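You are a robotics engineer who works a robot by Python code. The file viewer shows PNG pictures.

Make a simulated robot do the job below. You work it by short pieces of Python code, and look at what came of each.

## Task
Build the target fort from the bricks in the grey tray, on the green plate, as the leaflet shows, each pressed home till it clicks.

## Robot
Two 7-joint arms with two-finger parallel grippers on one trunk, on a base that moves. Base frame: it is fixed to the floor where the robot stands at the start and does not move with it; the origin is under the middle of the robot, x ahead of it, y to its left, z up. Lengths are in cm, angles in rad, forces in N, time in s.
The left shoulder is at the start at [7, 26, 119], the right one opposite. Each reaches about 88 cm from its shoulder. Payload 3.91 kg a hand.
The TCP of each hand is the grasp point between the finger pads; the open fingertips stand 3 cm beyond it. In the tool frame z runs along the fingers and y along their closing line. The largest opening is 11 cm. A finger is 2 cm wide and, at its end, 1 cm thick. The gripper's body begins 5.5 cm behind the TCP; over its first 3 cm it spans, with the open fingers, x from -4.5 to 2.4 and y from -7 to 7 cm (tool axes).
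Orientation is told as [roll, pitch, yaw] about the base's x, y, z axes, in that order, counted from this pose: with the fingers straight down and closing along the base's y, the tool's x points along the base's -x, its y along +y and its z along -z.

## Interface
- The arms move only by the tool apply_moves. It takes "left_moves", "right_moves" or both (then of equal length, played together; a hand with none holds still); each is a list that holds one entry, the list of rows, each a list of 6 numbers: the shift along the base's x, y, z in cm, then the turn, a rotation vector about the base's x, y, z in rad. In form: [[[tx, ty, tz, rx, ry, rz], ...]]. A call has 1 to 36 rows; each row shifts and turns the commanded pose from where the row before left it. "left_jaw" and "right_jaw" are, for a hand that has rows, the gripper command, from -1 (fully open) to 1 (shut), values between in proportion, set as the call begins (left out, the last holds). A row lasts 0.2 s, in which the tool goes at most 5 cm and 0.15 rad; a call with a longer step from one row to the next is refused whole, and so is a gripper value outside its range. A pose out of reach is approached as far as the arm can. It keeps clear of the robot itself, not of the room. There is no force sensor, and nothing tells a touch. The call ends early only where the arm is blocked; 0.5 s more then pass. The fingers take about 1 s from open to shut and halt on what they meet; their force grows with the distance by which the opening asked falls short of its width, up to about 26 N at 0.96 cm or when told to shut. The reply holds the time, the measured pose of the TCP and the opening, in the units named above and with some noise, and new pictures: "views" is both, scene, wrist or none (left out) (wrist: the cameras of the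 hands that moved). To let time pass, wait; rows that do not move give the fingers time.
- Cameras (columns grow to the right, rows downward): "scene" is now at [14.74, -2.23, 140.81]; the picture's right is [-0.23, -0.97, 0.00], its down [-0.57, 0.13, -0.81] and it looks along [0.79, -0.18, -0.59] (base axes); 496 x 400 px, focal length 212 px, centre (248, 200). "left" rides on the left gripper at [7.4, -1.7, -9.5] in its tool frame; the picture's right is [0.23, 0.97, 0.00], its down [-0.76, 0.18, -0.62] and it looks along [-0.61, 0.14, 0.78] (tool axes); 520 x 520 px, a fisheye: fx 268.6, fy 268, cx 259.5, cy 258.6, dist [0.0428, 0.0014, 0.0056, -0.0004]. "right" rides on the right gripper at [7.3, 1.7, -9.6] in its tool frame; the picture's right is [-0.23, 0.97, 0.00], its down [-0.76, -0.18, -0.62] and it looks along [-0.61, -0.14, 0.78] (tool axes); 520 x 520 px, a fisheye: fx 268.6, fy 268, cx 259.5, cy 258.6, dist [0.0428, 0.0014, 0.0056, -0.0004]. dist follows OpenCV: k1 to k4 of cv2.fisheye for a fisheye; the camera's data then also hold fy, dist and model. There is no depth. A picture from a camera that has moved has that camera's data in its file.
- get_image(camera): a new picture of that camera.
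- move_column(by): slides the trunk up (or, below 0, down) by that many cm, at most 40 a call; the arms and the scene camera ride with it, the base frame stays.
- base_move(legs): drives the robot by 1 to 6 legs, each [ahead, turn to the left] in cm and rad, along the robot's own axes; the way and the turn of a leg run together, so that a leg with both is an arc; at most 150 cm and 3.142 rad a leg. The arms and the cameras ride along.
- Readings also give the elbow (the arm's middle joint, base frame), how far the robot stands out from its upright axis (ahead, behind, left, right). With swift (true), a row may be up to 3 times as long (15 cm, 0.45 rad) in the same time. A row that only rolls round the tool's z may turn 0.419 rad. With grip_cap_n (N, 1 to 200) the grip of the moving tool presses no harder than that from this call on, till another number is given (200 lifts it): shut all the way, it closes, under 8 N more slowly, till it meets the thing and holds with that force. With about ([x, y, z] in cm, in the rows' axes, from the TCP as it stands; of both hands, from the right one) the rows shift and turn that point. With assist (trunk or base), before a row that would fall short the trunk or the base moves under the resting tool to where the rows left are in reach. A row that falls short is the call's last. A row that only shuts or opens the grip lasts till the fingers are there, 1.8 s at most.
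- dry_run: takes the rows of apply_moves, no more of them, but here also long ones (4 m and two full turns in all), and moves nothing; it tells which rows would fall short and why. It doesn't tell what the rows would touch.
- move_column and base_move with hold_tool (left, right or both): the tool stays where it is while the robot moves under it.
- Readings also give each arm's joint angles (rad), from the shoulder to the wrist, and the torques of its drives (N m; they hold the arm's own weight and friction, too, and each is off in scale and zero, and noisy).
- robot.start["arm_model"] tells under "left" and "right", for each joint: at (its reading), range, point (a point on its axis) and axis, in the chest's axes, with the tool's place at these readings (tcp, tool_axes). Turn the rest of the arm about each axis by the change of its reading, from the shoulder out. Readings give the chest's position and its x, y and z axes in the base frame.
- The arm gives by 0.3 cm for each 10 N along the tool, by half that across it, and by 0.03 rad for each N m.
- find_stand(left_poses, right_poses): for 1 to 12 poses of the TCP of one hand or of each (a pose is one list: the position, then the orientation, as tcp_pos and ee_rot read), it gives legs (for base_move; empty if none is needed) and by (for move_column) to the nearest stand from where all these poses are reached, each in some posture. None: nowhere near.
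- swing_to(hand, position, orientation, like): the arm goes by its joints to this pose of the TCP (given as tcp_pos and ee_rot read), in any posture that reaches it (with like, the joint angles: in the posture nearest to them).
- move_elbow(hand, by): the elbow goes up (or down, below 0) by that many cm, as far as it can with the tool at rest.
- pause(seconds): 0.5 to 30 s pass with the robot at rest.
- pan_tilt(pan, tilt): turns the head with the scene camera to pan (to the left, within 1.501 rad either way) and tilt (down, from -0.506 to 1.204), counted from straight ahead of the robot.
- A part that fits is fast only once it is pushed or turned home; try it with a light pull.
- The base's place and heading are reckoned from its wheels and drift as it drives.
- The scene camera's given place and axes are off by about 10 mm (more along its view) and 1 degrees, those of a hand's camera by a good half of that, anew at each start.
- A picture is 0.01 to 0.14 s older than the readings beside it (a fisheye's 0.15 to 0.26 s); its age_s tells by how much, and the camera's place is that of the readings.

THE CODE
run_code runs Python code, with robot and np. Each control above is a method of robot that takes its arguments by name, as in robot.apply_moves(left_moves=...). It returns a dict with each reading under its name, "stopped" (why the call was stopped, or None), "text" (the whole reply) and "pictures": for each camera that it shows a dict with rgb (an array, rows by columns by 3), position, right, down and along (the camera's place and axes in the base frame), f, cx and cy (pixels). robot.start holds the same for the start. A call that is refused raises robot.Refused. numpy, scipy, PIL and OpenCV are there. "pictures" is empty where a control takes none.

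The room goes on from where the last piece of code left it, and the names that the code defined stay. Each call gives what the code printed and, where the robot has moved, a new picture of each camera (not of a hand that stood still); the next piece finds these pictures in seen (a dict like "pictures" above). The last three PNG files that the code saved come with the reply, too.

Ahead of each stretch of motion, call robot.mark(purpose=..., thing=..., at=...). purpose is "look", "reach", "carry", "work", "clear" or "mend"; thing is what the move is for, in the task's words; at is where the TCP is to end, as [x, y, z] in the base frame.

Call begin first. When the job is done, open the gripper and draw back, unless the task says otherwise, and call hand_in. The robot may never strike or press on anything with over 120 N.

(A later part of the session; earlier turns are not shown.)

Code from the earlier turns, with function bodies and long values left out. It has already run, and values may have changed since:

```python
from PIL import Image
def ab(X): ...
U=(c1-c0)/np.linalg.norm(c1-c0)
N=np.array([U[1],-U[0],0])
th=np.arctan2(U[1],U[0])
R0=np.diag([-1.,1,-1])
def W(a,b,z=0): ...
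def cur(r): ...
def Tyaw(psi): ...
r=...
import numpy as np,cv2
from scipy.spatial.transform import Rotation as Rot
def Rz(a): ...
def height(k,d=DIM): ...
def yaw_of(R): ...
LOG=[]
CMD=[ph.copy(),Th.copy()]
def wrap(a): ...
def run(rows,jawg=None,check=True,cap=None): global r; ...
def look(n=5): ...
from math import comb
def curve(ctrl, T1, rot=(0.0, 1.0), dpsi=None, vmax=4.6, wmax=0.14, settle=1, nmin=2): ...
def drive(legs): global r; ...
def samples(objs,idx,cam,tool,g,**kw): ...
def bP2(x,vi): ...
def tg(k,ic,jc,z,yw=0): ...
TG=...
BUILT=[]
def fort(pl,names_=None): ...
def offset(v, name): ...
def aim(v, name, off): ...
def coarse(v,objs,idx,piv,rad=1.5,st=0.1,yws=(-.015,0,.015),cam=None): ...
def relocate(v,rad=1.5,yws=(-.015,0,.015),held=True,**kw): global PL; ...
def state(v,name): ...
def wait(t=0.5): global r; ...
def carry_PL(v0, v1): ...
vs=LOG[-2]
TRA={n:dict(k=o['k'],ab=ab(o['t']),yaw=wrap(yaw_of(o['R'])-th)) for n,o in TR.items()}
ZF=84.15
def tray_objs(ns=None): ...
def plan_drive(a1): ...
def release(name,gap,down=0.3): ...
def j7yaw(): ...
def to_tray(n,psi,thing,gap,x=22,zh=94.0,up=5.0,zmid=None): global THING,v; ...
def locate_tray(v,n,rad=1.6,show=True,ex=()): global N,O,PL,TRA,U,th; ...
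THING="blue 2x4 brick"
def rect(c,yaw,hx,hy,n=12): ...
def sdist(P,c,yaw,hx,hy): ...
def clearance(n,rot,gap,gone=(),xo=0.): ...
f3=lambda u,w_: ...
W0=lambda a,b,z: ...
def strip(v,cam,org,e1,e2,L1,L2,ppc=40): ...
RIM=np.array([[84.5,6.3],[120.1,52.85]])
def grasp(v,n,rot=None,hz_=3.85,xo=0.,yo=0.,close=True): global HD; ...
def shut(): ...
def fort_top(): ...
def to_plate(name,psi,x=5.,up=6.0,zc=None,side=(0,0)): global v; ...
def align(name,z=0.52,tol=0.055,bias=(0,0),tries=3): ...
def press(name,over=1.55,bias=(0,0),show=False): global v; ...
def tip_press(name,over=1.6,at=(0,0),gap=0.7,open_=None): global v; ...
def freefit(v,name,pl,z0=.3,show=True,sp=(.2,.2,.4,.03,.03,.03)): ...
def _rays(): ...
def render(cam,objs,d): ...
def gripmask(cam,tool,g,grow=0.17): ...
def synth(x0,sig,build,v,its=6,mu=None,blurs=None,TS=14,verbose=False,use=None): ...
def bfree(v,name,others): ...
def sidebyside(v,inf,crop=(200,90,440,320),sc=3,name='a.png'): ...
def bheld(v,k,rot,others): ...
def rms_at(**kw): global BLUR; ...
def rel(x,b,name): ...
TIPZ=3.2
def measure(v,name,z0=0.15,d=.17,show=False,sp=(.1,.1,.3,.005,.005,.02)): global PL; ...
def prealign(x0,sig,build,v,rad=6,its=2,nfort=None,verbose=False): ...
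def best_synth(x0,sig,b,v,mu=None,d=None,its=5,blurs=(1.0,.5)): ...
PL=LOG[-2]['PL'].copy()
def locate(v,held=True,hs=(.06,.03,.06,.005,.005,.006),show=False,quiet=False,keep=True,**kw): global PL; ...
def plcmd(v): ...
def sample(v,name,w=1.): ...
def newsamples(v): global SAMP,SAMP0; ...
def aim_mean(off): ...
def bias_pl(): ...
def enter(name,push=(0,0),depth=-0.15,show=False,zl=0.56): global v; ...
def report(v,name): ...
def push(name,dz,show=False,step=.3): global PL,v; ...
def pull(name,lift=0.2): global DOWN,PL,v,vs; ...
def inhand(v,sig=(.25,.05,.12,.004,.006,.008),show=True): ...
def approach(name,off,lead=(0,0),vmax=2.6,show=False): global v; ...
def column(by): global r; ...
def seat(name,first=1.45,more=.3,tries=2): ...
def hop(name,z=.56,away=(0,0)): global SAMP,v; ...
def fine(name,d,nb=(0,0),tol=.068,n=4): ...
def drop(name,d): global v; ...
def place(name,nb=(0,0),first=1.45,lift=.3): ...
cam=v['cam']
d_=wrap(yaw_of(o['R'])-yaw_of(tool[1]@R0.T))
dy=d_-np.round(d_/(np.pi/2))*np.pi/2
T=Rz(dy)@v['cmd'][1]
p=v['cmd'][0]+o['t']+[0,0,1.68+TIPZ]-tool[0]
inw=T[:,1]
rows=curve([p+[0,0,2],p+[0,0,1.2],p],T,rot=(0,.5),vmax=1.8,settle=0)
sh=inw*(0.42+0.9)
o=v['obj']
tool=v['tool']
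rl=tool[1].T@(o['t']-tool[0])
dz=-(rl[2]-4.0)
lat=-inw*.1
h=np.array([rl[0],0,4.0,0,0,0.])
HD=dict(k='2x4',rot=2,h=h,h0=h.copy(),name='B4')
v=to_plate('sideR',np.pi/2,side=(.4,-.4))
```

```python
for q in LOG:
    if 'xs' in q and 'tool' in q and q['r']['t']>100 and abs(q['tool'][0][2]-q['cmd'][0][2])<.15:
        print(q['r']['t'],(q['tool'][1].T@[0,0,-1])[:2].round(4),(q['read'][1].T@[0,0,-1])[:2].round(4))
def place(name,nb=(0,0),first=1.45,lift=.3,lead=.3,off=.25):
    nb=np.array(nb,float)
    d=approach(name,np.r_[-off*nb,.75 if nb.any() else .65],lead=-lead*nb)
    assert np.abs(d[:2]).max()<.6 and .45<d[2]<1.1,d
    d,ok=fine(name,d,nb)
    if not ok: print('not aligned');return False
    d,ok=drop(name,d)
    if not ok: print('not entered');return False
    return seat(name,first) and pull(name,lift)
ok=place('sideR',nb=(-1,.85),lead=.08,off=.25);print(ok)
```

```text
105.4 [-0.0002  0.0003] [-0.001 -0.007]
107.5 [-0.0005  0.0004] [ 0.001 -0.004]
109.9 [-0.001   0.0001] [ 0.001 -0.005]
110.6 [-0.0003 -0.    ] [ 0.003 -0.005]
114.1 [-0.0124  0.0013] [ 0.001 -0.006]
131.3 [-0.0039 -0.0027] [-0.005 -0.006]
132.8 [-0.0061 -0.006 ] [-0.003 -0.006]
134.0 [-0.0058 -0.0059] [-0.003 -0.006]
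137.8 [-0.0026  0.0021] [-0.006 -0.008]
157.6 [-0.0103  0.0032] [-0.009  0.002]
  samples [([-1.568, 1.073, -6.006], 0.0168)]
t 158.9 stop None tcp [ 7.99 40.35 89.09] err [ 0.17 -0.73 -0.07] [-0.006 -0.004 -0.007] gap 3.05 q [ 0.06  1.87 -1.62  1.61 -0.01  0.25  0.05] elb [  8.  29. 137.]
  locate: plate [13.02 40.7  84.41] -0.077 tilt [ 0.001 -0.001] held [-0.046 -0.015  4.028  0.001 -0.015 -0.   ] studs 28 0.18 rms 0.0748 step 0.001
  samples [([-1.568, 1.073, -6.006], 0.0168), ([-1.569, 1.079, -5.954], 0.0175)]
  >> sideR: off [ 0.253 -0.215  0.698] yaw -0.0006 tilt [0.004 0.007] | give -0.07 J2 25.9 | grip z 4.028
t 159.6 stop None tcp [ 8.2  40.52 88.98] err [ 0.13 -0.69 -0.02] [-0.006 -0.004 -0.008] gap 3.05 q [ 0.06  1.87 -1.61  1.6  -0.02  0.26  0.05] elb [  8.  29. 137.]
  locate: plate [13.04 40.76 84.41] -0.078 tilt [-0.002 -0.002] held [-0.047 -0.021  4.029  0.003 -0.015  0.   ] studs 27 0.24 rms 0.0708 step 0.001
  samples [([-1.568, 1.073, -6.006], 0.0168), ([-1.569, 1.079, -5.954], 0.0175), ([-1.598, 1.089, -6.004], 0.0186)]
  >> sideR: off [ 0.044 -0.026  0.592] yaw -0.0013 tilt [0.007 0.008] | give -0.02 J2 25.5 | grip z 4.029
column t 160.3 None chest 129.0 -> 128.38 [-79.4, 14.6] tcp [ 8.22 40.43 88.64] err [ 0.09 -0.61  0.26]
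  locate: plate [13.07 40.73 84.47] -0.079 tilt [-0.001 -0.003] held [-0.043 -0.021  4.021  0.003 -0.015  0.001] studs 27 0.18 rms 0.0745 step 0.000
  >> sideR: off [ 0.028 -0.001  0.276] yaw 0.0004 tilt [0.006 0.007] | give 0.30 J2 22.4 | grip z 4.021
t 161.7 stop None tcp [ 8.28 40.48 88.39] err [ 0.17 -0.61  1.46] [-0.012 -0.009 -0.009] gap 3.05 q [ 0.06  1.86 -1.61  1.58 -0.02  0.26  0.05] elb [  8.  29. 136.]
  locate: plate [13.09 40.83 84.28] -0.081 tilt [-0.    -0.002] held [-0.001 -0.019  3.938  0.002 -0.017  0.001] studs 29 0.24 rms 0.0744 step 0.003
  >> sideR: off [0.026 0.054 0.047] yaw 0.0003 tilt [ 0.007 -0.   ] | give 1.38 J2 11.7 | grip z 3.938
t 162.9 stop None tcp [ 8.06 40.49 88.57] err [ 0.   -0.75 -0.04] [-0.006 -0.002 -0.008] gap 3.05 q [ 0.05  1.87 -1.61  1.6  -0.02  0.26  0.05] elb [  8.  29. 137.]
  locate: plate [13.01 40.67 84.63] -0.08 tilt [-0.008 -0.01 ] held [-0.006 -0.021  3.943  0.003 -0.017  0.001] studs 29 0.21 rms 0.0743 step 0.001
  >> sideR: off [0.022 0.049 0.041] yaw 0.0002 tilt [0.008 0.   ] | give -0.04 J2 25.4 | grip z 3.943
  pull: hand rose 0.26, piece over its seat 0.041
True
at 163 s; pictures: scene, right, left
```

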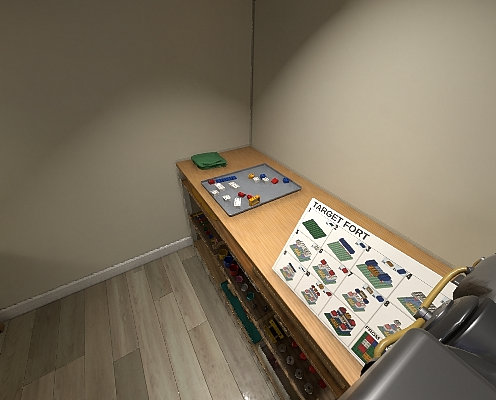

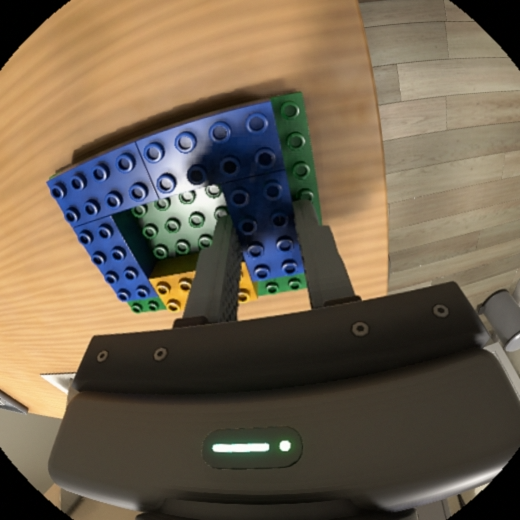

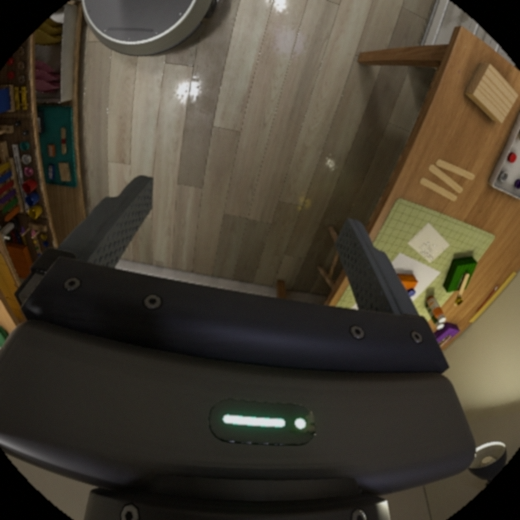

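```python
def curve(ctrl,T1,rot=(0.0,1.0),dpsi=None,vmax=4.6,wmax=0.14,settle=1,nmin=2,pre=0.,post=0.):
    # pre/post: straight vertical stretches at the start and the end, in which the hand does not turn
    Pc=np.array([CMD[0]+[0,0,pre]]+list(ctrl),float);end=Pc[-1].copy();Pc[-1,2]+=post;n=len(Pc)-1
    u=np.linspace(0,1,400);B=sum(comb(n,k)*(u**k*(1-u)**(n-k))[:,None]*Pc[k] for k in range(n+1))
    sl=np.r_[0,np.cumsum(np.linalg.norm(np.diff(B,axis=0),axis=1))];Ltot=max(sl[-1],1e-9)
    fr=np.clip((sl/Ltot-rot[0])/(rot[1]-rot[0]),0,1) if Ltot>1e-6 else u
    if pre: B=np.vstack([np.linspace(CMD[0],B[0],30)[:-1],B]);fr=np.r_[np.zeros(29),fr]
    if post: B=np.vstack([B,np.linspace(B[-1],end,30)[1:]]);fr=np.r_[fr,np.ones(29)]
    ds=np.linalg.norm(np.diff(B,axis=0),axis=1)
    if pre: ds[:29]*=vmax/min(vmax,2.2)
    if post: ds[-29:]*=vmax/min(vmax,2.2)
    T0=CMD[1]
    if dpsi is None: dpsi=wrap(yaw_of(T1)-yaw_of(T0))
    rv=Rot.from_matrix(T1@(Rz(dpsi)@T0).T).as_rotvec()
    cost=np.r_[0,np.cumsum(np.maximum(ds/vmax,np.diff(fr)*(abs(dpsi)+np.linalg.norm(rv))/wmax))]+1e-9*np.arange(len(B))
    m=max(nmin,int(np.ceil(cost[-1]+(1.0 if cost[-1]>1.5 else 0))));wts=np.ones(m)
    if m>=3: wts[0]=wts[-1]=0.5
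    cs=np.r_[0,np.cumsum(wts)]/wts.sum()*cost[-1];rows=[];pp,TT=CMD[0],T0
    for c in cs[1:]:
        p=np.array([np.interp(c,cost,B[:,i]) for i in range(3)]);f=np.interp(c,cost,fr)
        T=Rot.from_rotvec(rv*f).as_matrix()@Rz(dpsi*f)@T0
        rows.append([float(q) for q in np.r_[p-pp,Rot.from_matrix(T@TT.T).as_rotvec()]]);pp,TT=p,T
    return rows+[[0.]*6]*settle
def resync(tilt=True):
    p,T=cur(r);CMD[0]=np.r_[p[:2],CMD[0][2] if abs(p[2]-CMD[0][2])<.2 else p[2]]
    if tilt:
        e=Rot.from_matrix(T@CMD[1].T).as_rotvec();CMD[1]=Rot.from_rotvec(e*[.7,.7,1]).as_matrix()@CMD[1]
def release(name,gap,down=0.3):
    BUILT.append(name)
    robot.mark(purpose="clear",thing=THING,at=[float(x) for x in CMD[0]+[0,0,5]])
    if down: run([[0,0,-down,0,0,0]],check=False)
    run([[0.]*6],jawg=gap,check=False)
def to_tray(n,psi,thing,gap,x=22,zh=93.5,rad=2.0):
    global THING,v
    THING=thing;o=TRA[n];resync();a_,b_=o['ab'][:2]
    robot.mark(purpose="reach",thing=thing,at=[float(q) for q in W(a_,b_,ZF+4)])
    ztop=PL[2]+fort_top()+TIPZ;pre=max(ztop+.3-CMD[0][2],1.5)
    low=130.0-(r['trunk travel left (down, up)'][1]-13.0)
    if low<127.8:
        k=min(130.3-low,pre);column(k);pre-=k
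    two=b_<35;z1=max(zh,ztop+1.6)
    P1=W(a_-(max(x-24,0) if two else 0),max(b_,36.),z1)
    legs,back=plan_drive(a_-x);Pc,Tc=back(P1,Tyaw(psi))
    c1=np.r_[CMD[0][:2],z1+.5];rows=curve([c1,Pc],Tc,rot=(0.04,1),dpsi=psi-j7yaw()-legs[0][1],settle=0,pre=pre)
    k=int(np.searchsorted(np.cumsum([w[2] for w in rows]),pre))+1
    if abs(gap-r['right_finger_gap'])<0.35: run(rows)
    elif two or z1>zh+1.5: run(rows)
    else: run(rows[:k]);run(rows[k:],jawg=gap)
    drive(legs);resync(False)
    if two or z1>zh+1.5:
        P=W(a_,b_,zh);run(curve([np.r_[P[:2],CMD[0][2]],P],Tyaw(psi),settle=2),jawg=gap if abs(gap-r['right_finger_gap'])>=0.35 else None)
    else: wait()
    v=look();return locate_tray(v,n,rad=rad)
def to_plate(name,psi,x=5.,zc=None,side=(0,0),pre=3.0):
    global v
    TRA.pop(HD['name'],None);t=TG[name];pw=wrap(PL[3]-th-np.pi);resync()
    T=Tyaw(psi+pw);tw=PL[:3]+Rz(PL[3])@t['t']-T@HD['h'][:3]
    per={'2x2':np.pi/2,'slope':2*np.pi}.get(t['k'],np.pi)
    e=(psi+np.pi+HD['rot']*np.pi/2-t['yaw']+per/2)%per-per/2;assert abs(e)<.05,e
    zc=max(fort_top()+2.0,t['t'][2]+4.5) if zc is None else zc
    P=tw+[0,0,zc-t['t'][2]]+Rz(PL[3])@np.r_[side,0]
    legs,back=plan_drive(ab(P)[0]-x);Pc,Tc=back(P,T)
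    robot.mark(purpose="carry",thing=THING,at=[float(q) for q in tw])
    c1=np.r_[CMD[0][:2],max(Pc[2],CMD[0][2]+7)]
    run(curve([c1,c1,Pc],Tc,rot=(0.05,1),dpsi=psi+pw-j7yaw()-legs[0][1],settle=0,pre=pre))
    drive(legs);wait();resync(False);v=relocate(look(),rad=2.2,show=True);state(v,name);return v
def grasp(v,n,rot=None,hz_=4.0,xo=0.,yo=0.,close=True):
    global HD
    o=v['obj'];tool=v['tool'];ty=yaw_of(tool[1]@R0.T);d=wrap(yaw_of(o['R'])-ty)
    k=int(np.round(d/(np.pi/2)));dy=d-k*np.pi/2
    if rot is not None: assert k%2==rot%2,(k,rot)
    T=Rz(dy)@v['cmd'][1]
    want=o['t']+[0,0,hz_]-(Rz(dy)@tool[1])@np.array([xo,yo,0]);p=v['cmd'][0]+want-tool[0]
    print('grasp shift',(want-tool[0]).round(2),'turn',round(dy,3),'rot',k%4)
    post=min(max(o['t'][2]+height(o['k'])+.9+TIPZ-want[2],1.0),CMD[0][2]-p[2]-.3)
    run(curve([np.r_[p[:2],CMD[0][2]-.3],p],T,rot=(0,.9),vmax=2.6,settle=0,post=post))
    h=np.array([xo,0,hz_,0,0,0.]);HD=dict(k=o['k'],rot=k%4,h=h,h0=h.copy(),name=n)
    if close: return shut()
release('sideR',4.5,down=DOWN)
v=to_tray('W3',TRA['W3']['yaw'],"white 2x4 brick",4.5,x=30)
```

```text
t 163.6 stop None tcp [ 8.18 40.45 88.3 ] err [ 0.07 -0.65  0.04] [-0.015 -0.008 -0.009] gap 3.05 q [ 0.06  1.87 -1.61  1.6  -0.01  0.25  0.05] elb [  8.  29. 137.]
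t 164.4 stop None tcp [ 8.16 40.5  88.22] err [ 0.09 -0.7  -0.04] [-0.003 -0.009 -0.008] gap 4.54 q [ 0.06  1.86 -1.62  1.6  -0.01  0.26  0.05] elb [  8.  30. 136.]
t 166.9 stop None tcp [25.4  36.12 93.47] err [-0.01  0.07 -0.03] [-0.006 -0.001  0.007] gap 4.54 q [-0.3   1.97 -0.81  1.72 -0.42  0.24 -0.76] elb [ 14.  28. 140.]
drive t 170.1 None base [ 60.862 -33.465   0.007] tcp [85.2  36.16 93.48] err [-0.14  0.5  -0.02] [-0.007 -0.    -0.   ]
t 172.3 stop None tcp [90.96 14.01 93.39] err [-0.16 -0.13 -0.11] [-0.001 -0.003  0.002] gap 4.54 q [-0.79  2.04 -0.01  2.26 -0.69 -0.22 -0.16] elb [ 82.  27. 138.]
tray: coarse 0.70/0.42 shift [ 0.948 -0.82  -0.102  0.003] tilt [ 0.0021 -0.0003] own [-0.019  0.021  0.   ] max other [0.034 0.047 0.011] n 1048 med 0.24 inl 0.82 base [ 60.624 -34.757   0.005]
at 172 s; pictures: scene, right, left, o.png
```

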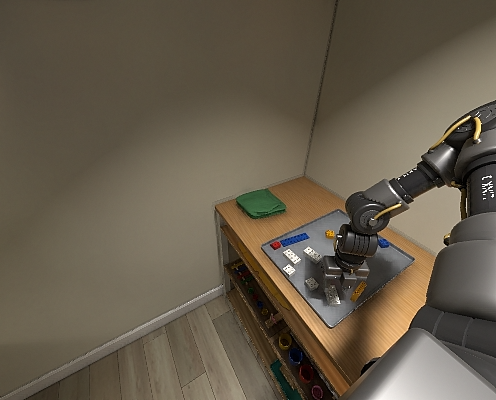

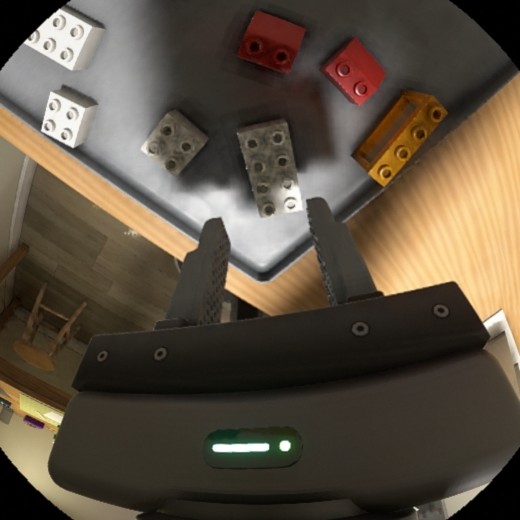

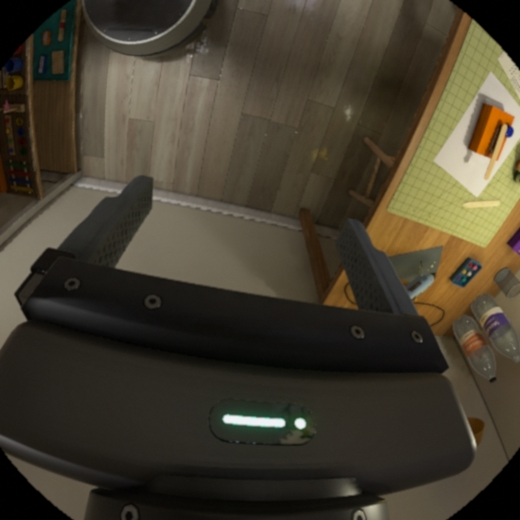

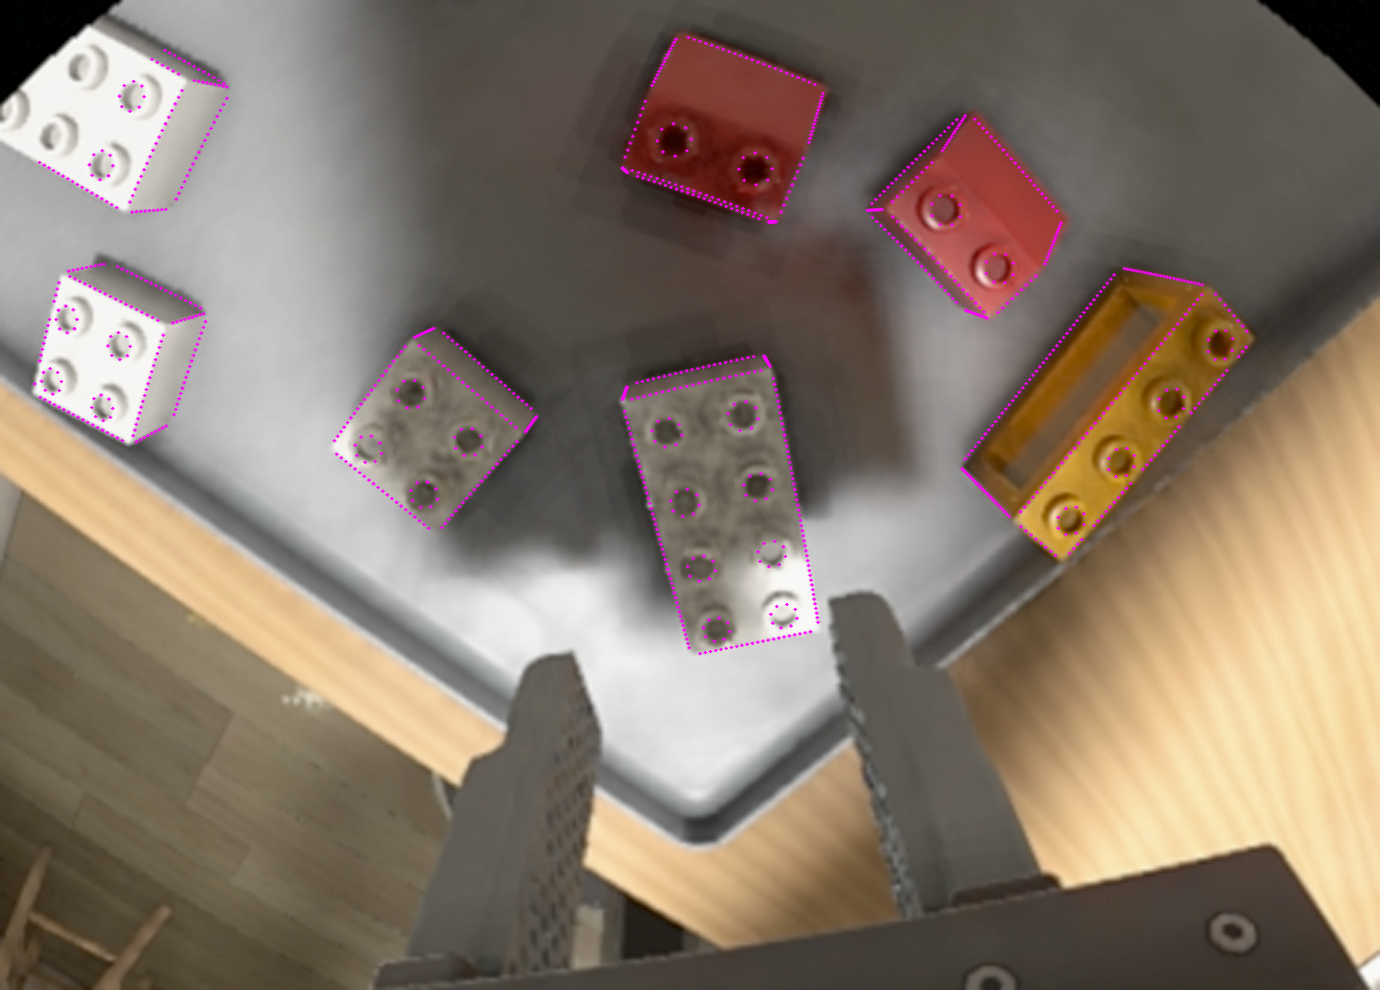

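```python
v=grasp(v,'W3',0)
v=to_plate('WL',np.pi/2)
```

```text
grasp shift [ 1.17 -0.8  -5.28] turn 0.0 rot 0
t 174.3 stop None tcp [91.22 14.04 88.16] err [-0.15 -0.03 -0.06] [-0.001 -0.001  0.002] gap 4.54 q [-1.04  2.02  0.09  2.13 -0.58 -0.25 -0.25] elb [ 84.  25. 134.]
t 175.1 stop None tcp [91.28 14.06 88.32] err [-0.09 -0.01  0.1 ] [-0.001 -0.001  0.002] gap 3.03 q [-1.03  2.02  0.09  2.13 -0.59 -0.25 -0.25] elb [ 84.  25. 134.]
in hand: edges [-0.111 -0.019  4.031  0.    -0.003  0.002] n 197 med 0.17 inl 0.88 | render [-0.113 -0.013  4.053  0.    -0.008 -0.001] rms 0.055 gap 3.03
t 178.0 stop None tcp [65.73 44.12 94.8 ] err [-0.26 -0.07 -0.1 ] [-0.007  0.002  0.001] gap 3.03 q [ 0.14  1.96 -1.68  1.49 -0.05  0.47  0.01] elb [ 66.  27. 140.]
drive t 181.5 None base [ 12.893 -34.729   0.006] tcp [18.2  44.39 94.69] err [-0.01 -0.2  -0.21] [-0.007  0.002  0.002]
t 182.0 tcp [18.14 44.39 94.69] err [-0.06 -0.24 -0.21]
coarse [-0.9  0.7] 0 score 0.68 next 0.59
  locate: plate [12.73 39.59 84.33] -0.084 tilt [ 0.003 -0.008] held [-0.129 -0.028  4.057  0.004 -0.012 -0.   ] studs 26 0.21 rms 0.0639 step 0.001
  offset [-1.006  0.954  4.455] yaw 0.0144 tilt [0.0077 0.0071] | cmd-true z -0.07 torq [0.39, 26.23, 0.46, -3.65, -0.18, -0.13, 0.02]
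at 182 s; pictures: scene, right, left, h.png, o.png
```

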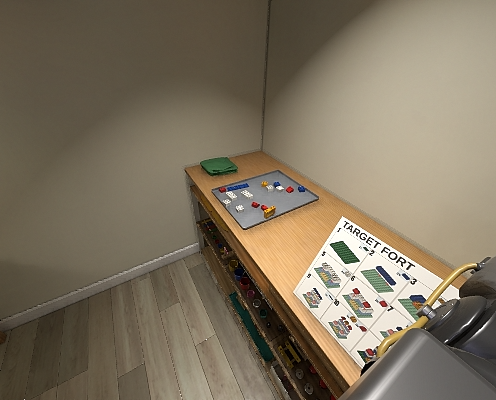

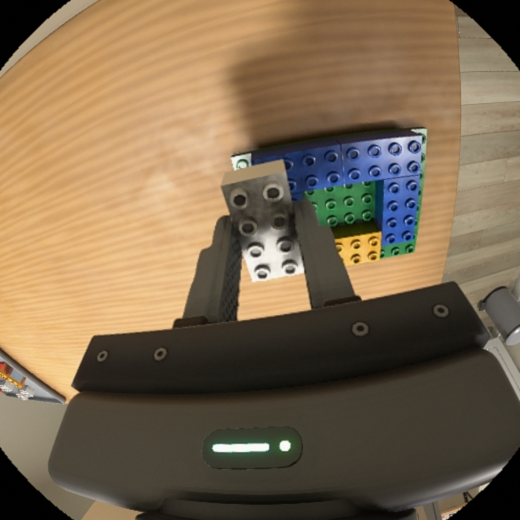

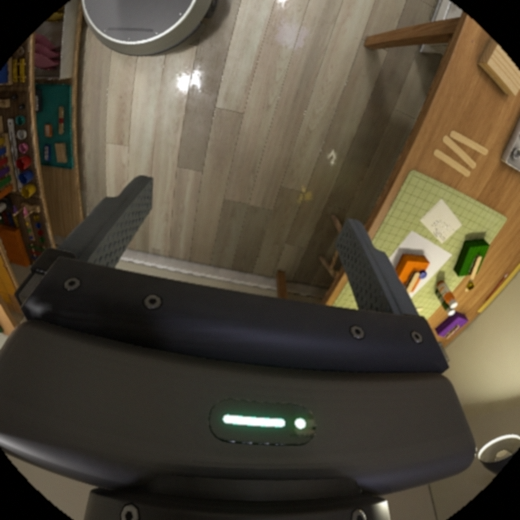

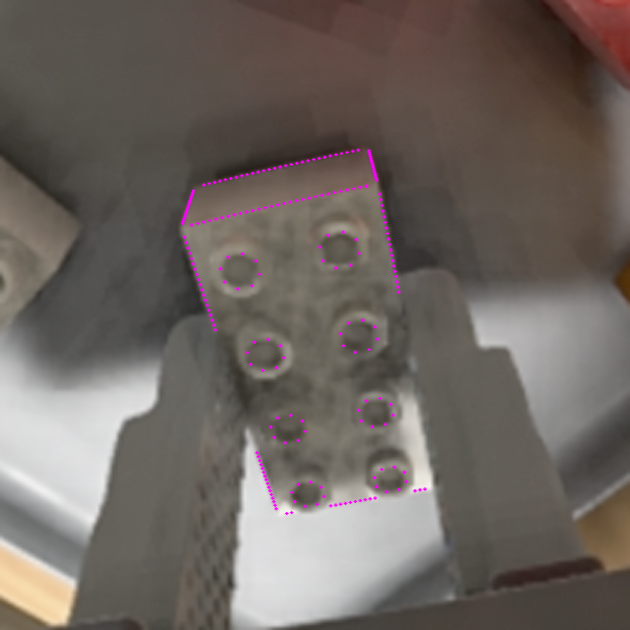

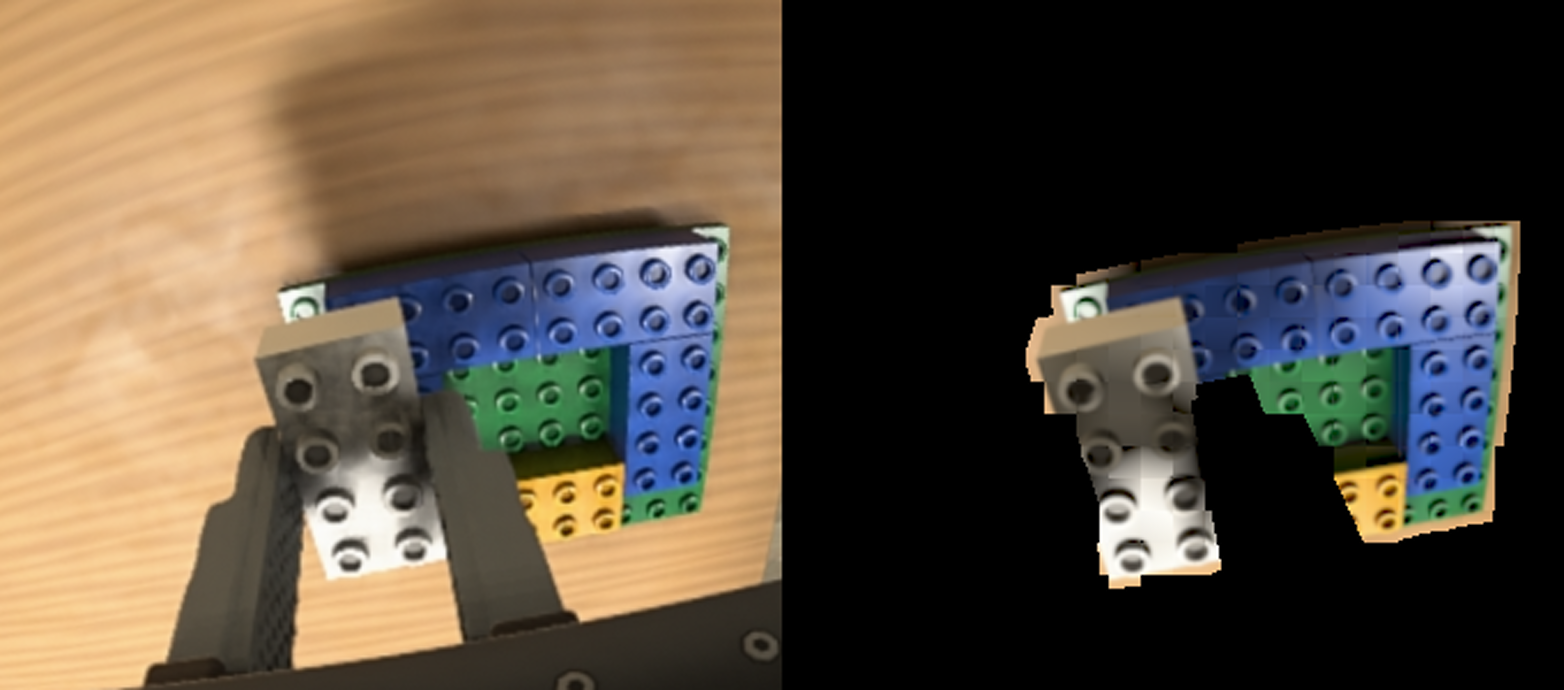

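```python
ok=place('WL');print(ok)
```

```text
samples [([1.006, -0.954, -4.455], -0.0144)]
t 184.0 stop None tcp [17.06 43.32 90.96] err [-0.16 -0.1   0.11] [-0.008  0.003  0.002] gap 3.03 q [ 0.17  1.89 -1.74  1.48 -0.01  0.4   0.03] elb [ 18.  28. 137.]
  locate: plate [12.63 39.51 84.24] -0.085 tilt [ 0.002 -0.004] held [-0.133 -0.023  4.063  0.002 -0.013 -0.   ] studs 21 0.23 rms 0.0682 step 0.001
  samples [([1.006, -0.954, -4.455], -0.0144), ([0.978, -0.977, -4.45], -0.0168)]
  >> WL: off [0.031 0.023 0.645] yaw 0.0024 tilt [-0.     0.009] | give 0.05 J2 26.4 | grip z 4.063
column t 184.8 None chest 128.39 -> 127.77 [-78.7, 15.3] tcp [17.07 43.3  90.68] err [-0.16 -0.08  0.51]
  locate: plate [12.48 39.59 84.36] -0.083 tilt [ 0.001 -0.007] held [-0.135 -0.026  4.052  0.003 -0.017  0.   ] studs 22 0.24 rms 0.0678 step 0.001
  >> WL: off [ 0.008 -0.038  0.272] yaw -0.0001 tilt [0.003 0.01 ] | give 0.45 J2 23.0 | grip z 4.052
t 186.3 stop None tcp [17.09 43.32 90.26] err [-0.13 -0.09  1.54] [-0.012 -0.002  0.004] gap 3.03 q [ 0.17  1.88 -1.75  1.47 -0.    0.4   0.03] elb [ 18.  28. 136.]
  locate: plate [12.67 39.6  84.35] -0.084 tilt [ 0.003 -0.004] held [-0.136 -0.032  4.032  0.005 -0.023  0.   ] studs 22 0.25 rms 0.0708 step 0.003
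  >> WL: off [ 0.008 -0.029 -0.048] yaw -0.0004 tilt [0.008 0.011] | give 1.51 J2 11.3 | grip z 4.032
t 187.7 stop None tcp [17.   43.39 90.72] err [-0.17 -0.2   0.18] [-0.006  0.     0.003] gap 3.03 q [ 0.17  1.9  -1.74  1.48 -0.01  0.4   0.03] elb [ 18.  28. 137.]
  locate: plate [12.7  39.53 84.73] -0.083 tilt [-0.003 -0.01 ] held [-0.122 -0.029  4.018  0.005 -0.021 -0.   ] studs 21 0.22 rms 0.0703 step 0.004
  >> WL: off [ 0.011 -0.014 -0.035] yaw -0.0003 tilt [0.008 0.009] | give 0.12 J2 27.0 | grip z 4.018
  pull: hand rose 0.42, piece over its seat -0.035
True
at 188 s; pictures: scene, right, left
```

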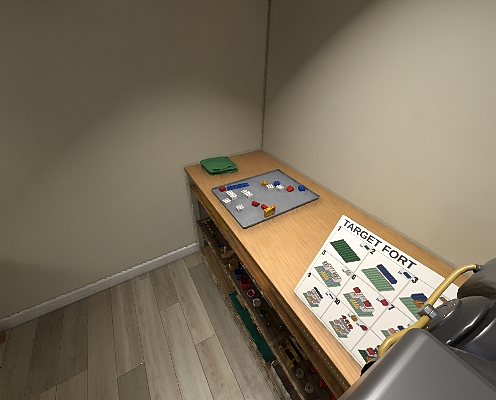

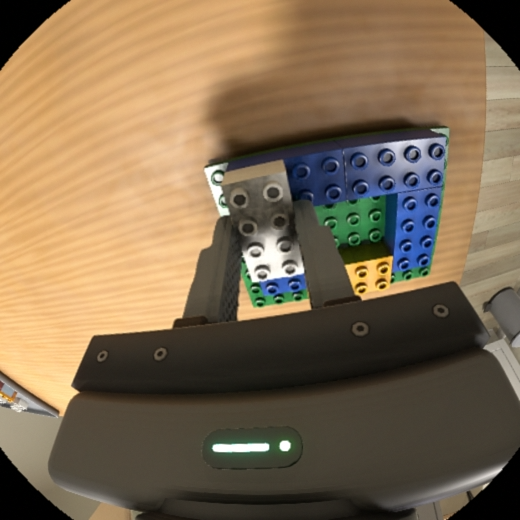

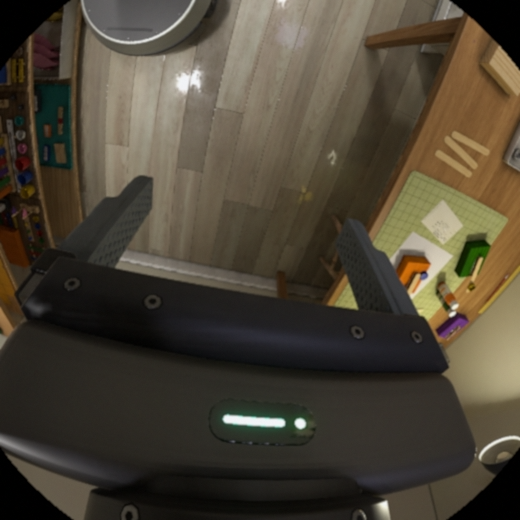

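```python
def pull(name,lift=0.3):
    global v,PL,vs,DOWN
    vs=v;give=float(np.mean([v['read'][0][2],v['tool'][0][2]])-CMD[0][2]);dz=give+lift;n=int(np.ceil(dz/.6))
    run([[0,0,dz/n,0,0,0]]*n+[[0.]*6]*2,check=False)
    v=look();PL=carry_PL(vs,v);v=locate(v);d=report(v,name)
    rise=np.mean([v['read'][0][2],v['tool'][0][2]])-np.mean([vs['read'][0][2],vs['tool'][0][2]]);print('  pull: hand rose %.2f, piece over its seat %.3f'%(rise,d[2]))
    DOWN=float(.5*(rise+lift)+0.05);PL[2]=84.42;return abs(d[2])<0.09
release('WL',4.5,down=.42)
v=to_tray('W2',TRA['W2']['yaw']+np.pi,"white 2x4 brick",4.5,x=30)
```

```text
t 188.8 stop None tcp [17.11 43.31 90.34] err [-0.12 -0.07  0.22] [-0.009  0.     0.003] gap 3.03 q [ 0.17  1.89 -1.74  1.48 -0.01  0.39  0.03] elb [ 18.  28. 136.]
t 189.5 stop None tcp [17.06 43.37 90.16] err [-0.13 -0.15  0.04] [-0.009  0.     0.003] gap 4.44 q [ 0.17  1.89 -1.75  1.48 -0.01  0.39  0.03] elb [ 18.  28. 136.]
column t 190.5 None chest 127.84 -> 129.69 [-80.7, 13.3] tcp [17.06 43.39 92.22] err [ 0.01 -0.01  0.05]
t 193.2 stop None tcp [37.57 36.07 93.48] err [ 0.15 -0.12 -0.02] [ 0.001  0.003 -0.002] gap 4.44 q [ 0.34  1.76 -1.04  1.61 -0.87  0.15  1.5 ] elb [ 20.  29. 135.]
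drive t 197.3 None base [ 79.668 -34.802  -0.007] tcp [103.52  35.98  93.52] err [0.04 0.2  0.02] [0.    0.001 0.005]
t 199.3 stop None tcp [109.43  13.    93.51] err [-0.18 -0.03  0.01] [0.001 0.001 0.001] gap 4.44 q [ 0.51  1.4  -0.77  2.22 -1.46 -0.27  2.26] elb [ 92.  29. 123.]
tray: coarse 0.64/0.47 shift [-0.122  0.095 -0.061 -0.003] tilt [ 0.0008 -0.0012] own [0.004 0.052 0.005] max other [0.023 0.052 0.012] n 1132 med 0.19 inl 0.84 base [ 79.568 -34.571  -0.004]
at 199 s; pictures: scene, right, left, o.png
```

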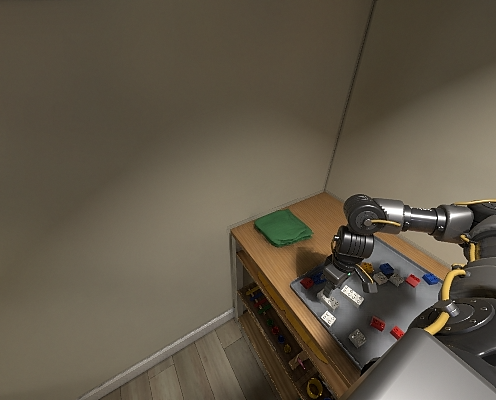

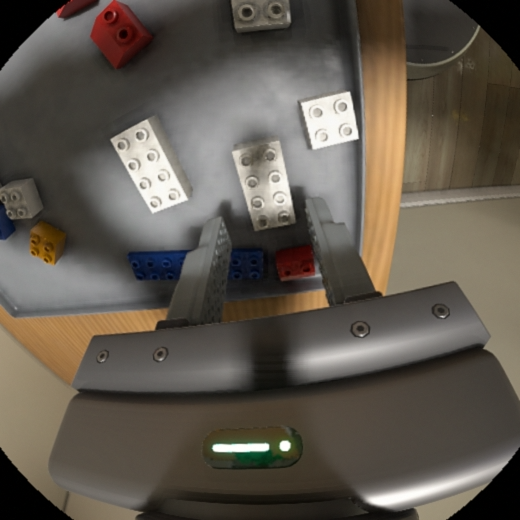

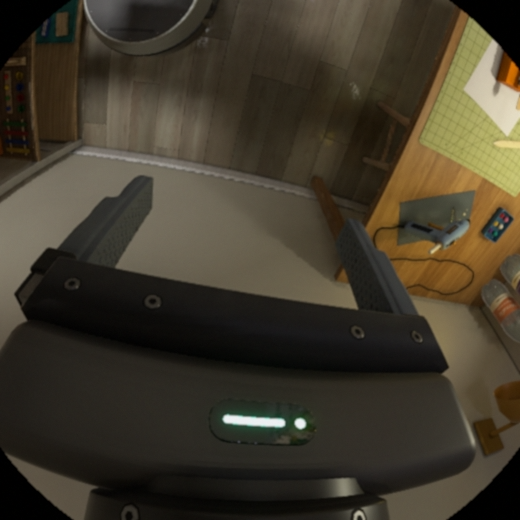

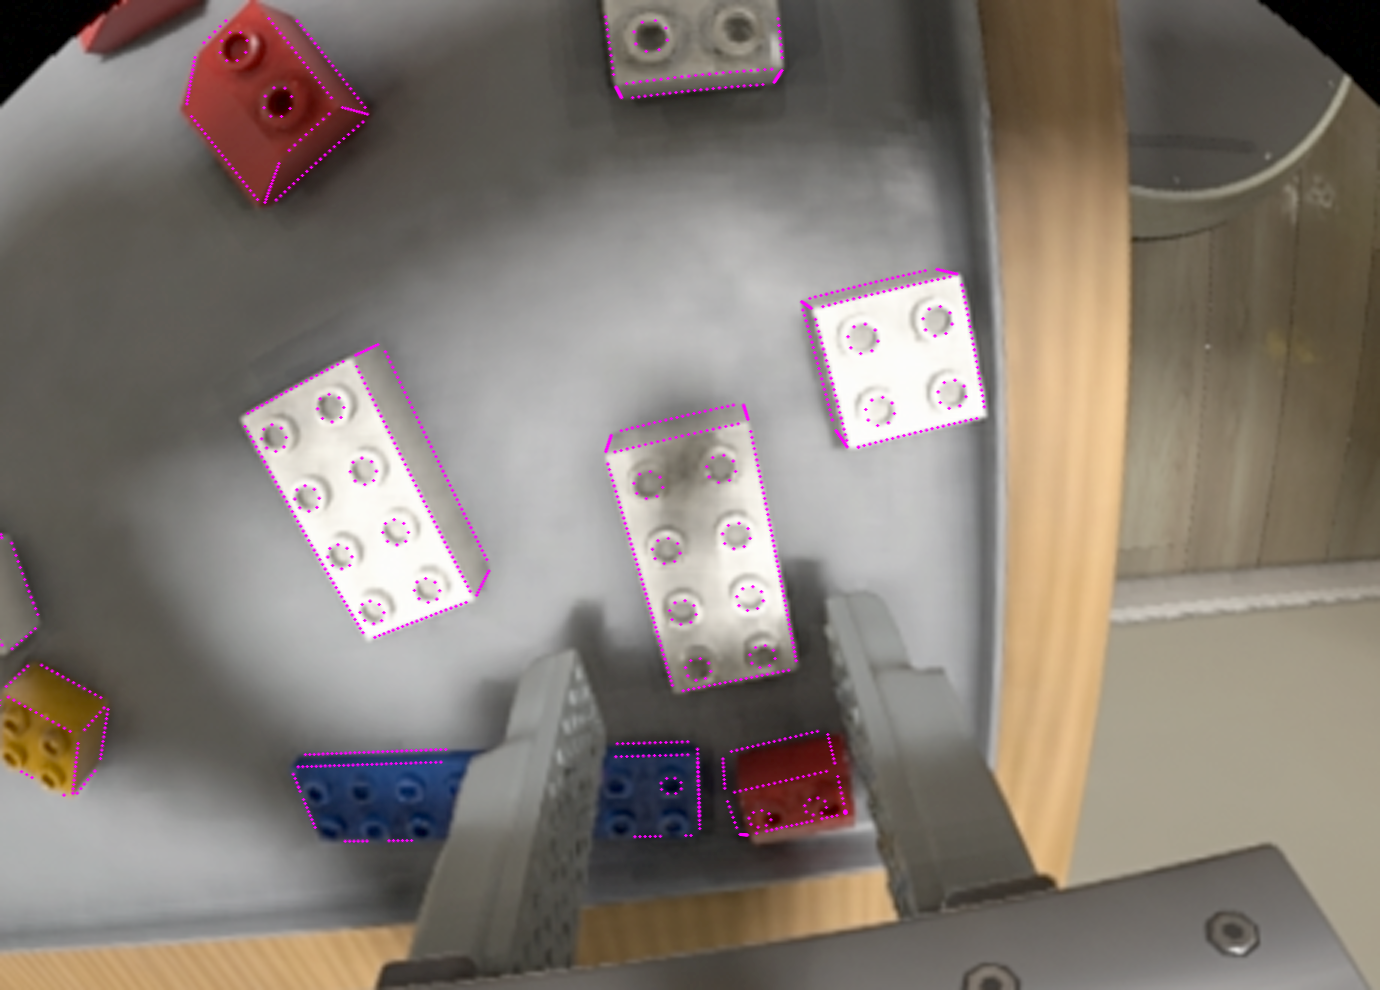

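```python
print(robot.dry_run(right_moves=[[[0,0,-1.8,0,0,0]]*3])['text'])
P=W(84,44,95)-CMD[0];print(robot.dry_run(right_moves=[[[0,0,-1.8,0,0,0]]*3+[[0,0,2.4,0,0,0]]*3+[[float(P[0]/10),float(P[1]/10),0,0,0,0]]*10])['text'])
```

```text
every row is in reach
every row is in reach
at 199 s; pictures: scene
```

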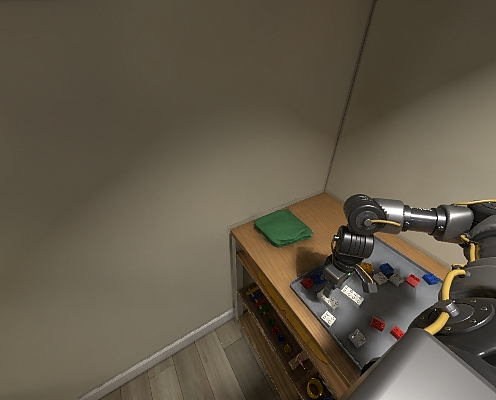

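```python
_drive=drive
def drive(legs):
    e=r['right_elbow'][2];hb=ab(np.array(r['right_tcp_pos']))[1]
    assert e>124 and hb>33,('elbow or hand too near the leaflet',e,hb)
    _drive(legs)
v=grasp(v,'W2',0)
v=to_plate('WM',0.,side=(.5,0))
```

```text
grasp shift [-0.11  0.05 -5.49] turn -0.0 rot 2
t 201.1 stop None tcp [109.53  13.15  88.26] err [-0.01 -0.05  0.25] [0.    0.001 0.001] gap 4.44 q [ 0.52  1.36 -0.96  2.11 -1.29 -0.37  2.15] elb [ 93.  28. 121.]
t 202.1 stop None tcp [109.56  13.17  88.25] err [ 0.02 -0.05  0.24] [-0.     0.004  0.005] gap 3.04 q [ 0.52  1.36 -0.96  2.11 -1.29 -0.37  2.15] elb [ 93.  28. 121.]
in hand: edges [-0.043 -0.017  4.053 -0.    -0.005 -0.002] n 191 med 0.18 inl 0.88 | render [-0.037 -0.014  4.051 -0.    -0.009 -0.002] rms 0.045 gap 3.04
t 205.0 stop None tcp [84.   44.43 94.86] err [-0.08 -0.1  -0.04] [-0.001  0.002  0.006] gap 3.04 q [ 0.46  1.96 -1.76  1.47 -0.32  0.44  1.44] elb [ 80.  28. 139.]
drive t 209.4 None base [  6.494 -34.588  -0.006] tcp [10.94 43.97 94.83] err [-0.2   0.37 -0.07] [ 0.    -0.     0.004]
t 209.9 tcp [11.   43.96 94.84] err [-0.15  0.41 -0.06]
coarse [-0.2 -0.3] -0.015 score 0.79 next 0.59
  locate: plate [12.33 39.69 84.5 ] -0.088 tilt [-0.004  0.   ] held [-0.062 -0.013  4.079 -0.001 -0.013 -0.   ] studs 28 0.40 rms 0.0540 step 0.001
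  offset [ 0.893 -0.504  4.317] yaw 0.0024 tilt [ 0.0107 -0.0041] | cmd-true z 0.09 torq [-1.33, 23.77, 2.01, -3.82, -0.03, -0.11, 0.05]
at 210 s; pictures: scene, right, left, h.png, o.png
```

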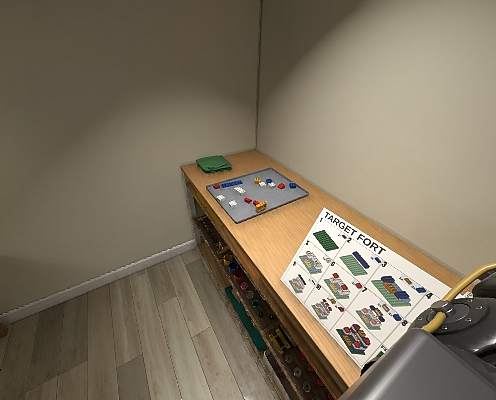

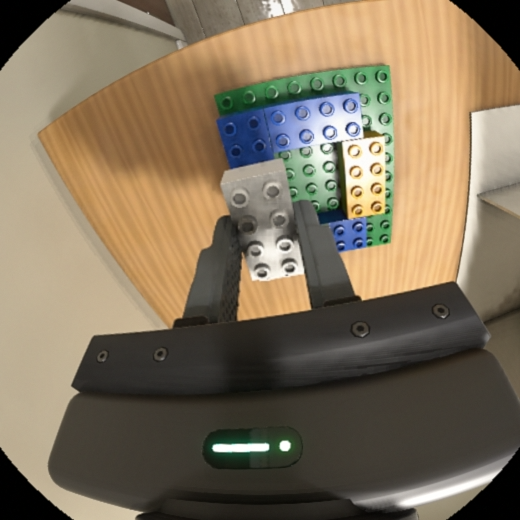

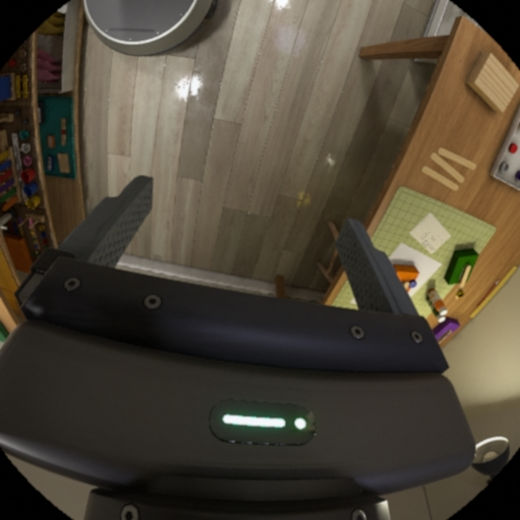

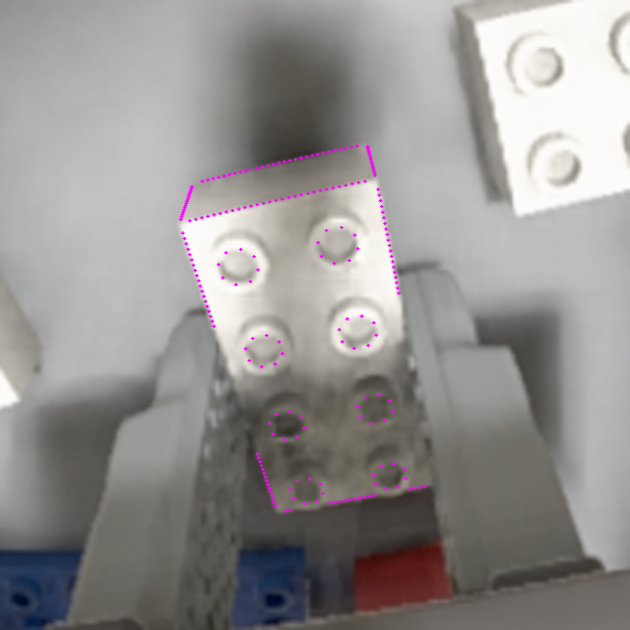

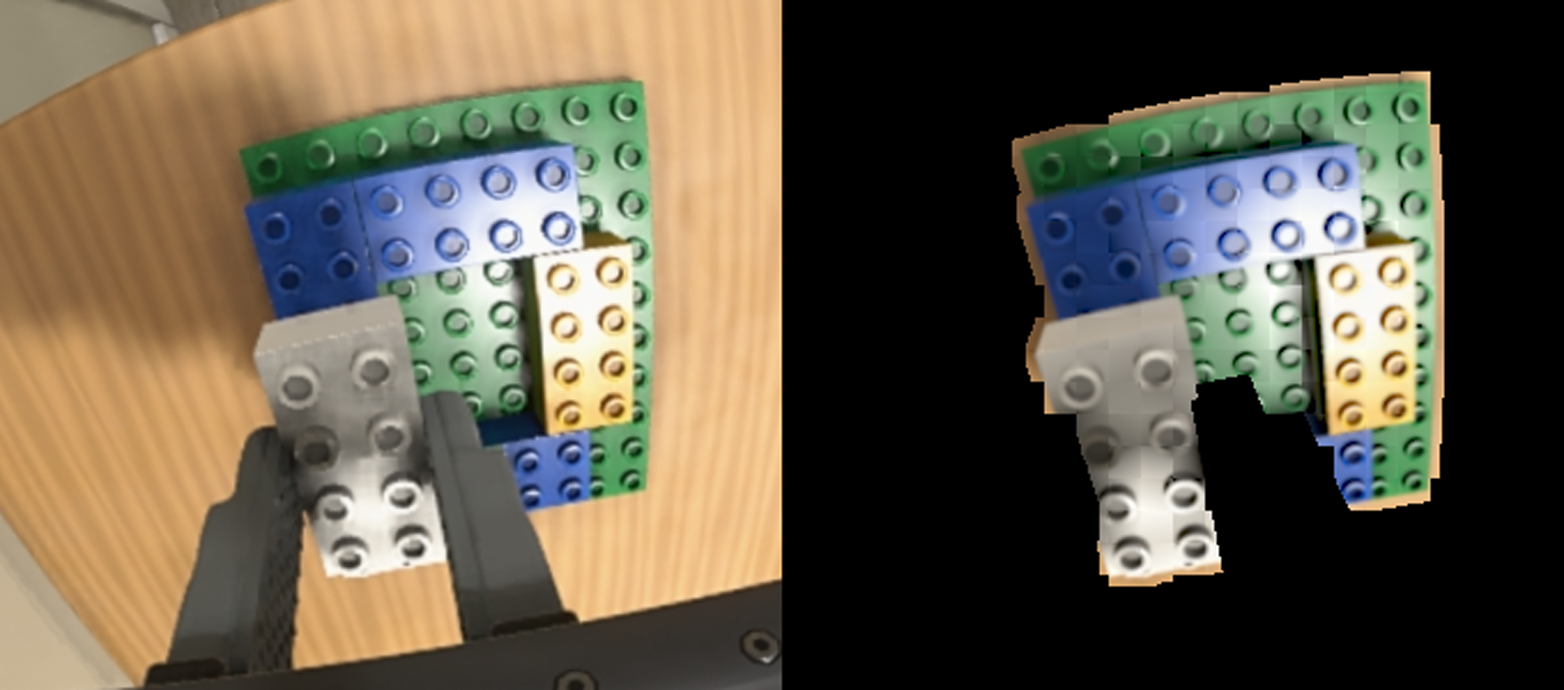

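```python
ok=place('WM',nb=(-1,0));print(ok)
```

```text
samples [([-0.893, 0.504, -4.317], -0.0024)]
t 211.0 stop None tcp [11.47 44.48 91.17] err [-0.18 -0.03 -0.13] [-0.003  0.001  0.007] gap 3.04 q [ 0.49  1.86 -1.83  1.39 -0.27  0.43  1.46] elb [  9.  28. 136.]
  locate: plate [12.4  39.74 84.51] -0.087 tilt [-0.004  0.   ] held [-0.063 -0.014  4.078 -0.001 -0.014  0.   ] studs 29 0.27 rms 0.0582 step 0.000
  samples [([-0.893, 0.504, -4.317], -0.0024), ([-0.964, 0.46, -4.284], -0.0041)]
  >> WM: off [0.321 0.044 0.717] yaw 0.0017 tilt [ 0.011 -0.005] | give -0.12 J2 24.1 | grip z 4.078
t 211.6 stop None tcp [11.8  44.64 91.03] err [-0.04 -0.14 -0.1 ] [-0.003  0.001  0.008] gap 3.04 q [ 0.49  1.86 -1.82  1.39 -0.28  0.43  1.46] elb [  9.  28. 136.]
  locate: plate [12.38 39.84 84.44] -0.087 tilt [-0.006  0.001] held [-0.07  -0.02   4.088  0.001 -0.015 -0.   ] studs 27 0.25 rms 0.0594 step 0.001
  samples [([-0.893, 0.504, -4.317], -0.0024), ([-0.964, 0.46, -4.284], -0.0041), ([-1.025, 0.464, -4.34], -0.0054)]
  >> WM: off [0.1   0.01  0.605] yaw 0.0019 tilt [ 0.012 -0.007] | give -0.11 J2 23.6 | grip z 4.088
t 212.3 stop None tcp [11.9  44.65 90.98] err [ 0.01 -0.12 -0.13] [-0.001  0.002  0.009] gap 3.04 q [ 0.49  1.86 -1.82  1.39 -0.28  0.43  1.46] elb [  9.  28. 136.]
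  locate: plate [12.34 39.73 84.26] -0.087 tilt [-0.006 -0.001] held [-0.066 -0.02   4.084  0.001 -0.014  0.   ] studs 27 0.28 rms 0.0593 step 0.001
  samples [([-0.893, 0.504, -4.317], -0.0024), ([-0.964, 0.46, -4.284], -0.0041), ([-1.025, 0.464, -4.34], -0.0054), ([-0.936, 0.512, -4.331], -0.0059)]
  >> WM: off [-0.032 -0.043  0.574] yaw 0.0015 tilt [ 0.011 -0.007] | give -0.22 J2 23.3 | grip z 4.084
column t 213.1 None chest 129.44 -> 128.88 [-79.9, 14.1] tcp [11.89 44.7  90.61] err [ 0.03 -0.17  0.11]
  locate: plate [12.33 39.71 84.31] -0.087 tilt [-0.006 -0.002] held [-0.071 -0.016  4.085 -0.001 -0.016 -0.001] studs 28 0.31 rms 0.0595 step 0.001
  >> WM: off [-0.046 -0.012  0.265] yaw 0.0009 tilt [ 0.013 -0.006] | give 0.07 J2 21.2 | grip z 4.085
t 214.5 stop None tcp [11.88 44.65 90.16] err [-0.   -0.13  1.11] [-0.008 -0.008  0.007] gap 3.04 q [ 0.5   1.84 -1.83  1.37 -0.26  0.43  1.47] elb [  9.  29. 135.]
  locate: plate [12.41 39.74 84.41] -0.086 tilt [-0.007 -0.   ] held [-0.039 -0.009  4.038 -0.006 -0.007  0.   ] studs 28 0.30 rms 0.0612 step 0.001
  >> WM: off [-0.016 -0.005 -0.012] yaw 0.0001 tilt [ 0.008 -0.01 ] | give 1.19 J2 9.8 | grip z 4.038
t 215.7 stop None tcp [11.86 44.48 90.42] err [-0.12  0.   -0.12] [-0.002  0.002  0.009] gap 3.04 q [ 0.49  1.86 -1.82  1.39 -0.28  0.43  1.46] elb [  9.  28. 135.]
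  locate: plate [12.31 39.85 84.54] -0.085 tilt [-0.009 -0.007] held [-0.04  -0.008  4.034 -0.006 -0.009  0.   ] studs 28 0.30 rms 0.0617 step 0.001
  >> WM: off [-0.019 -0.008 -0.012] yaw 0.0002 tilt [ 0.01  -0.008] | give -0.11 J2 23.9 | grip z 4.034
  pull: hand rose 0.19, piece over its seat -0.012
True
at 216 s; pictures: scene, right, left
```

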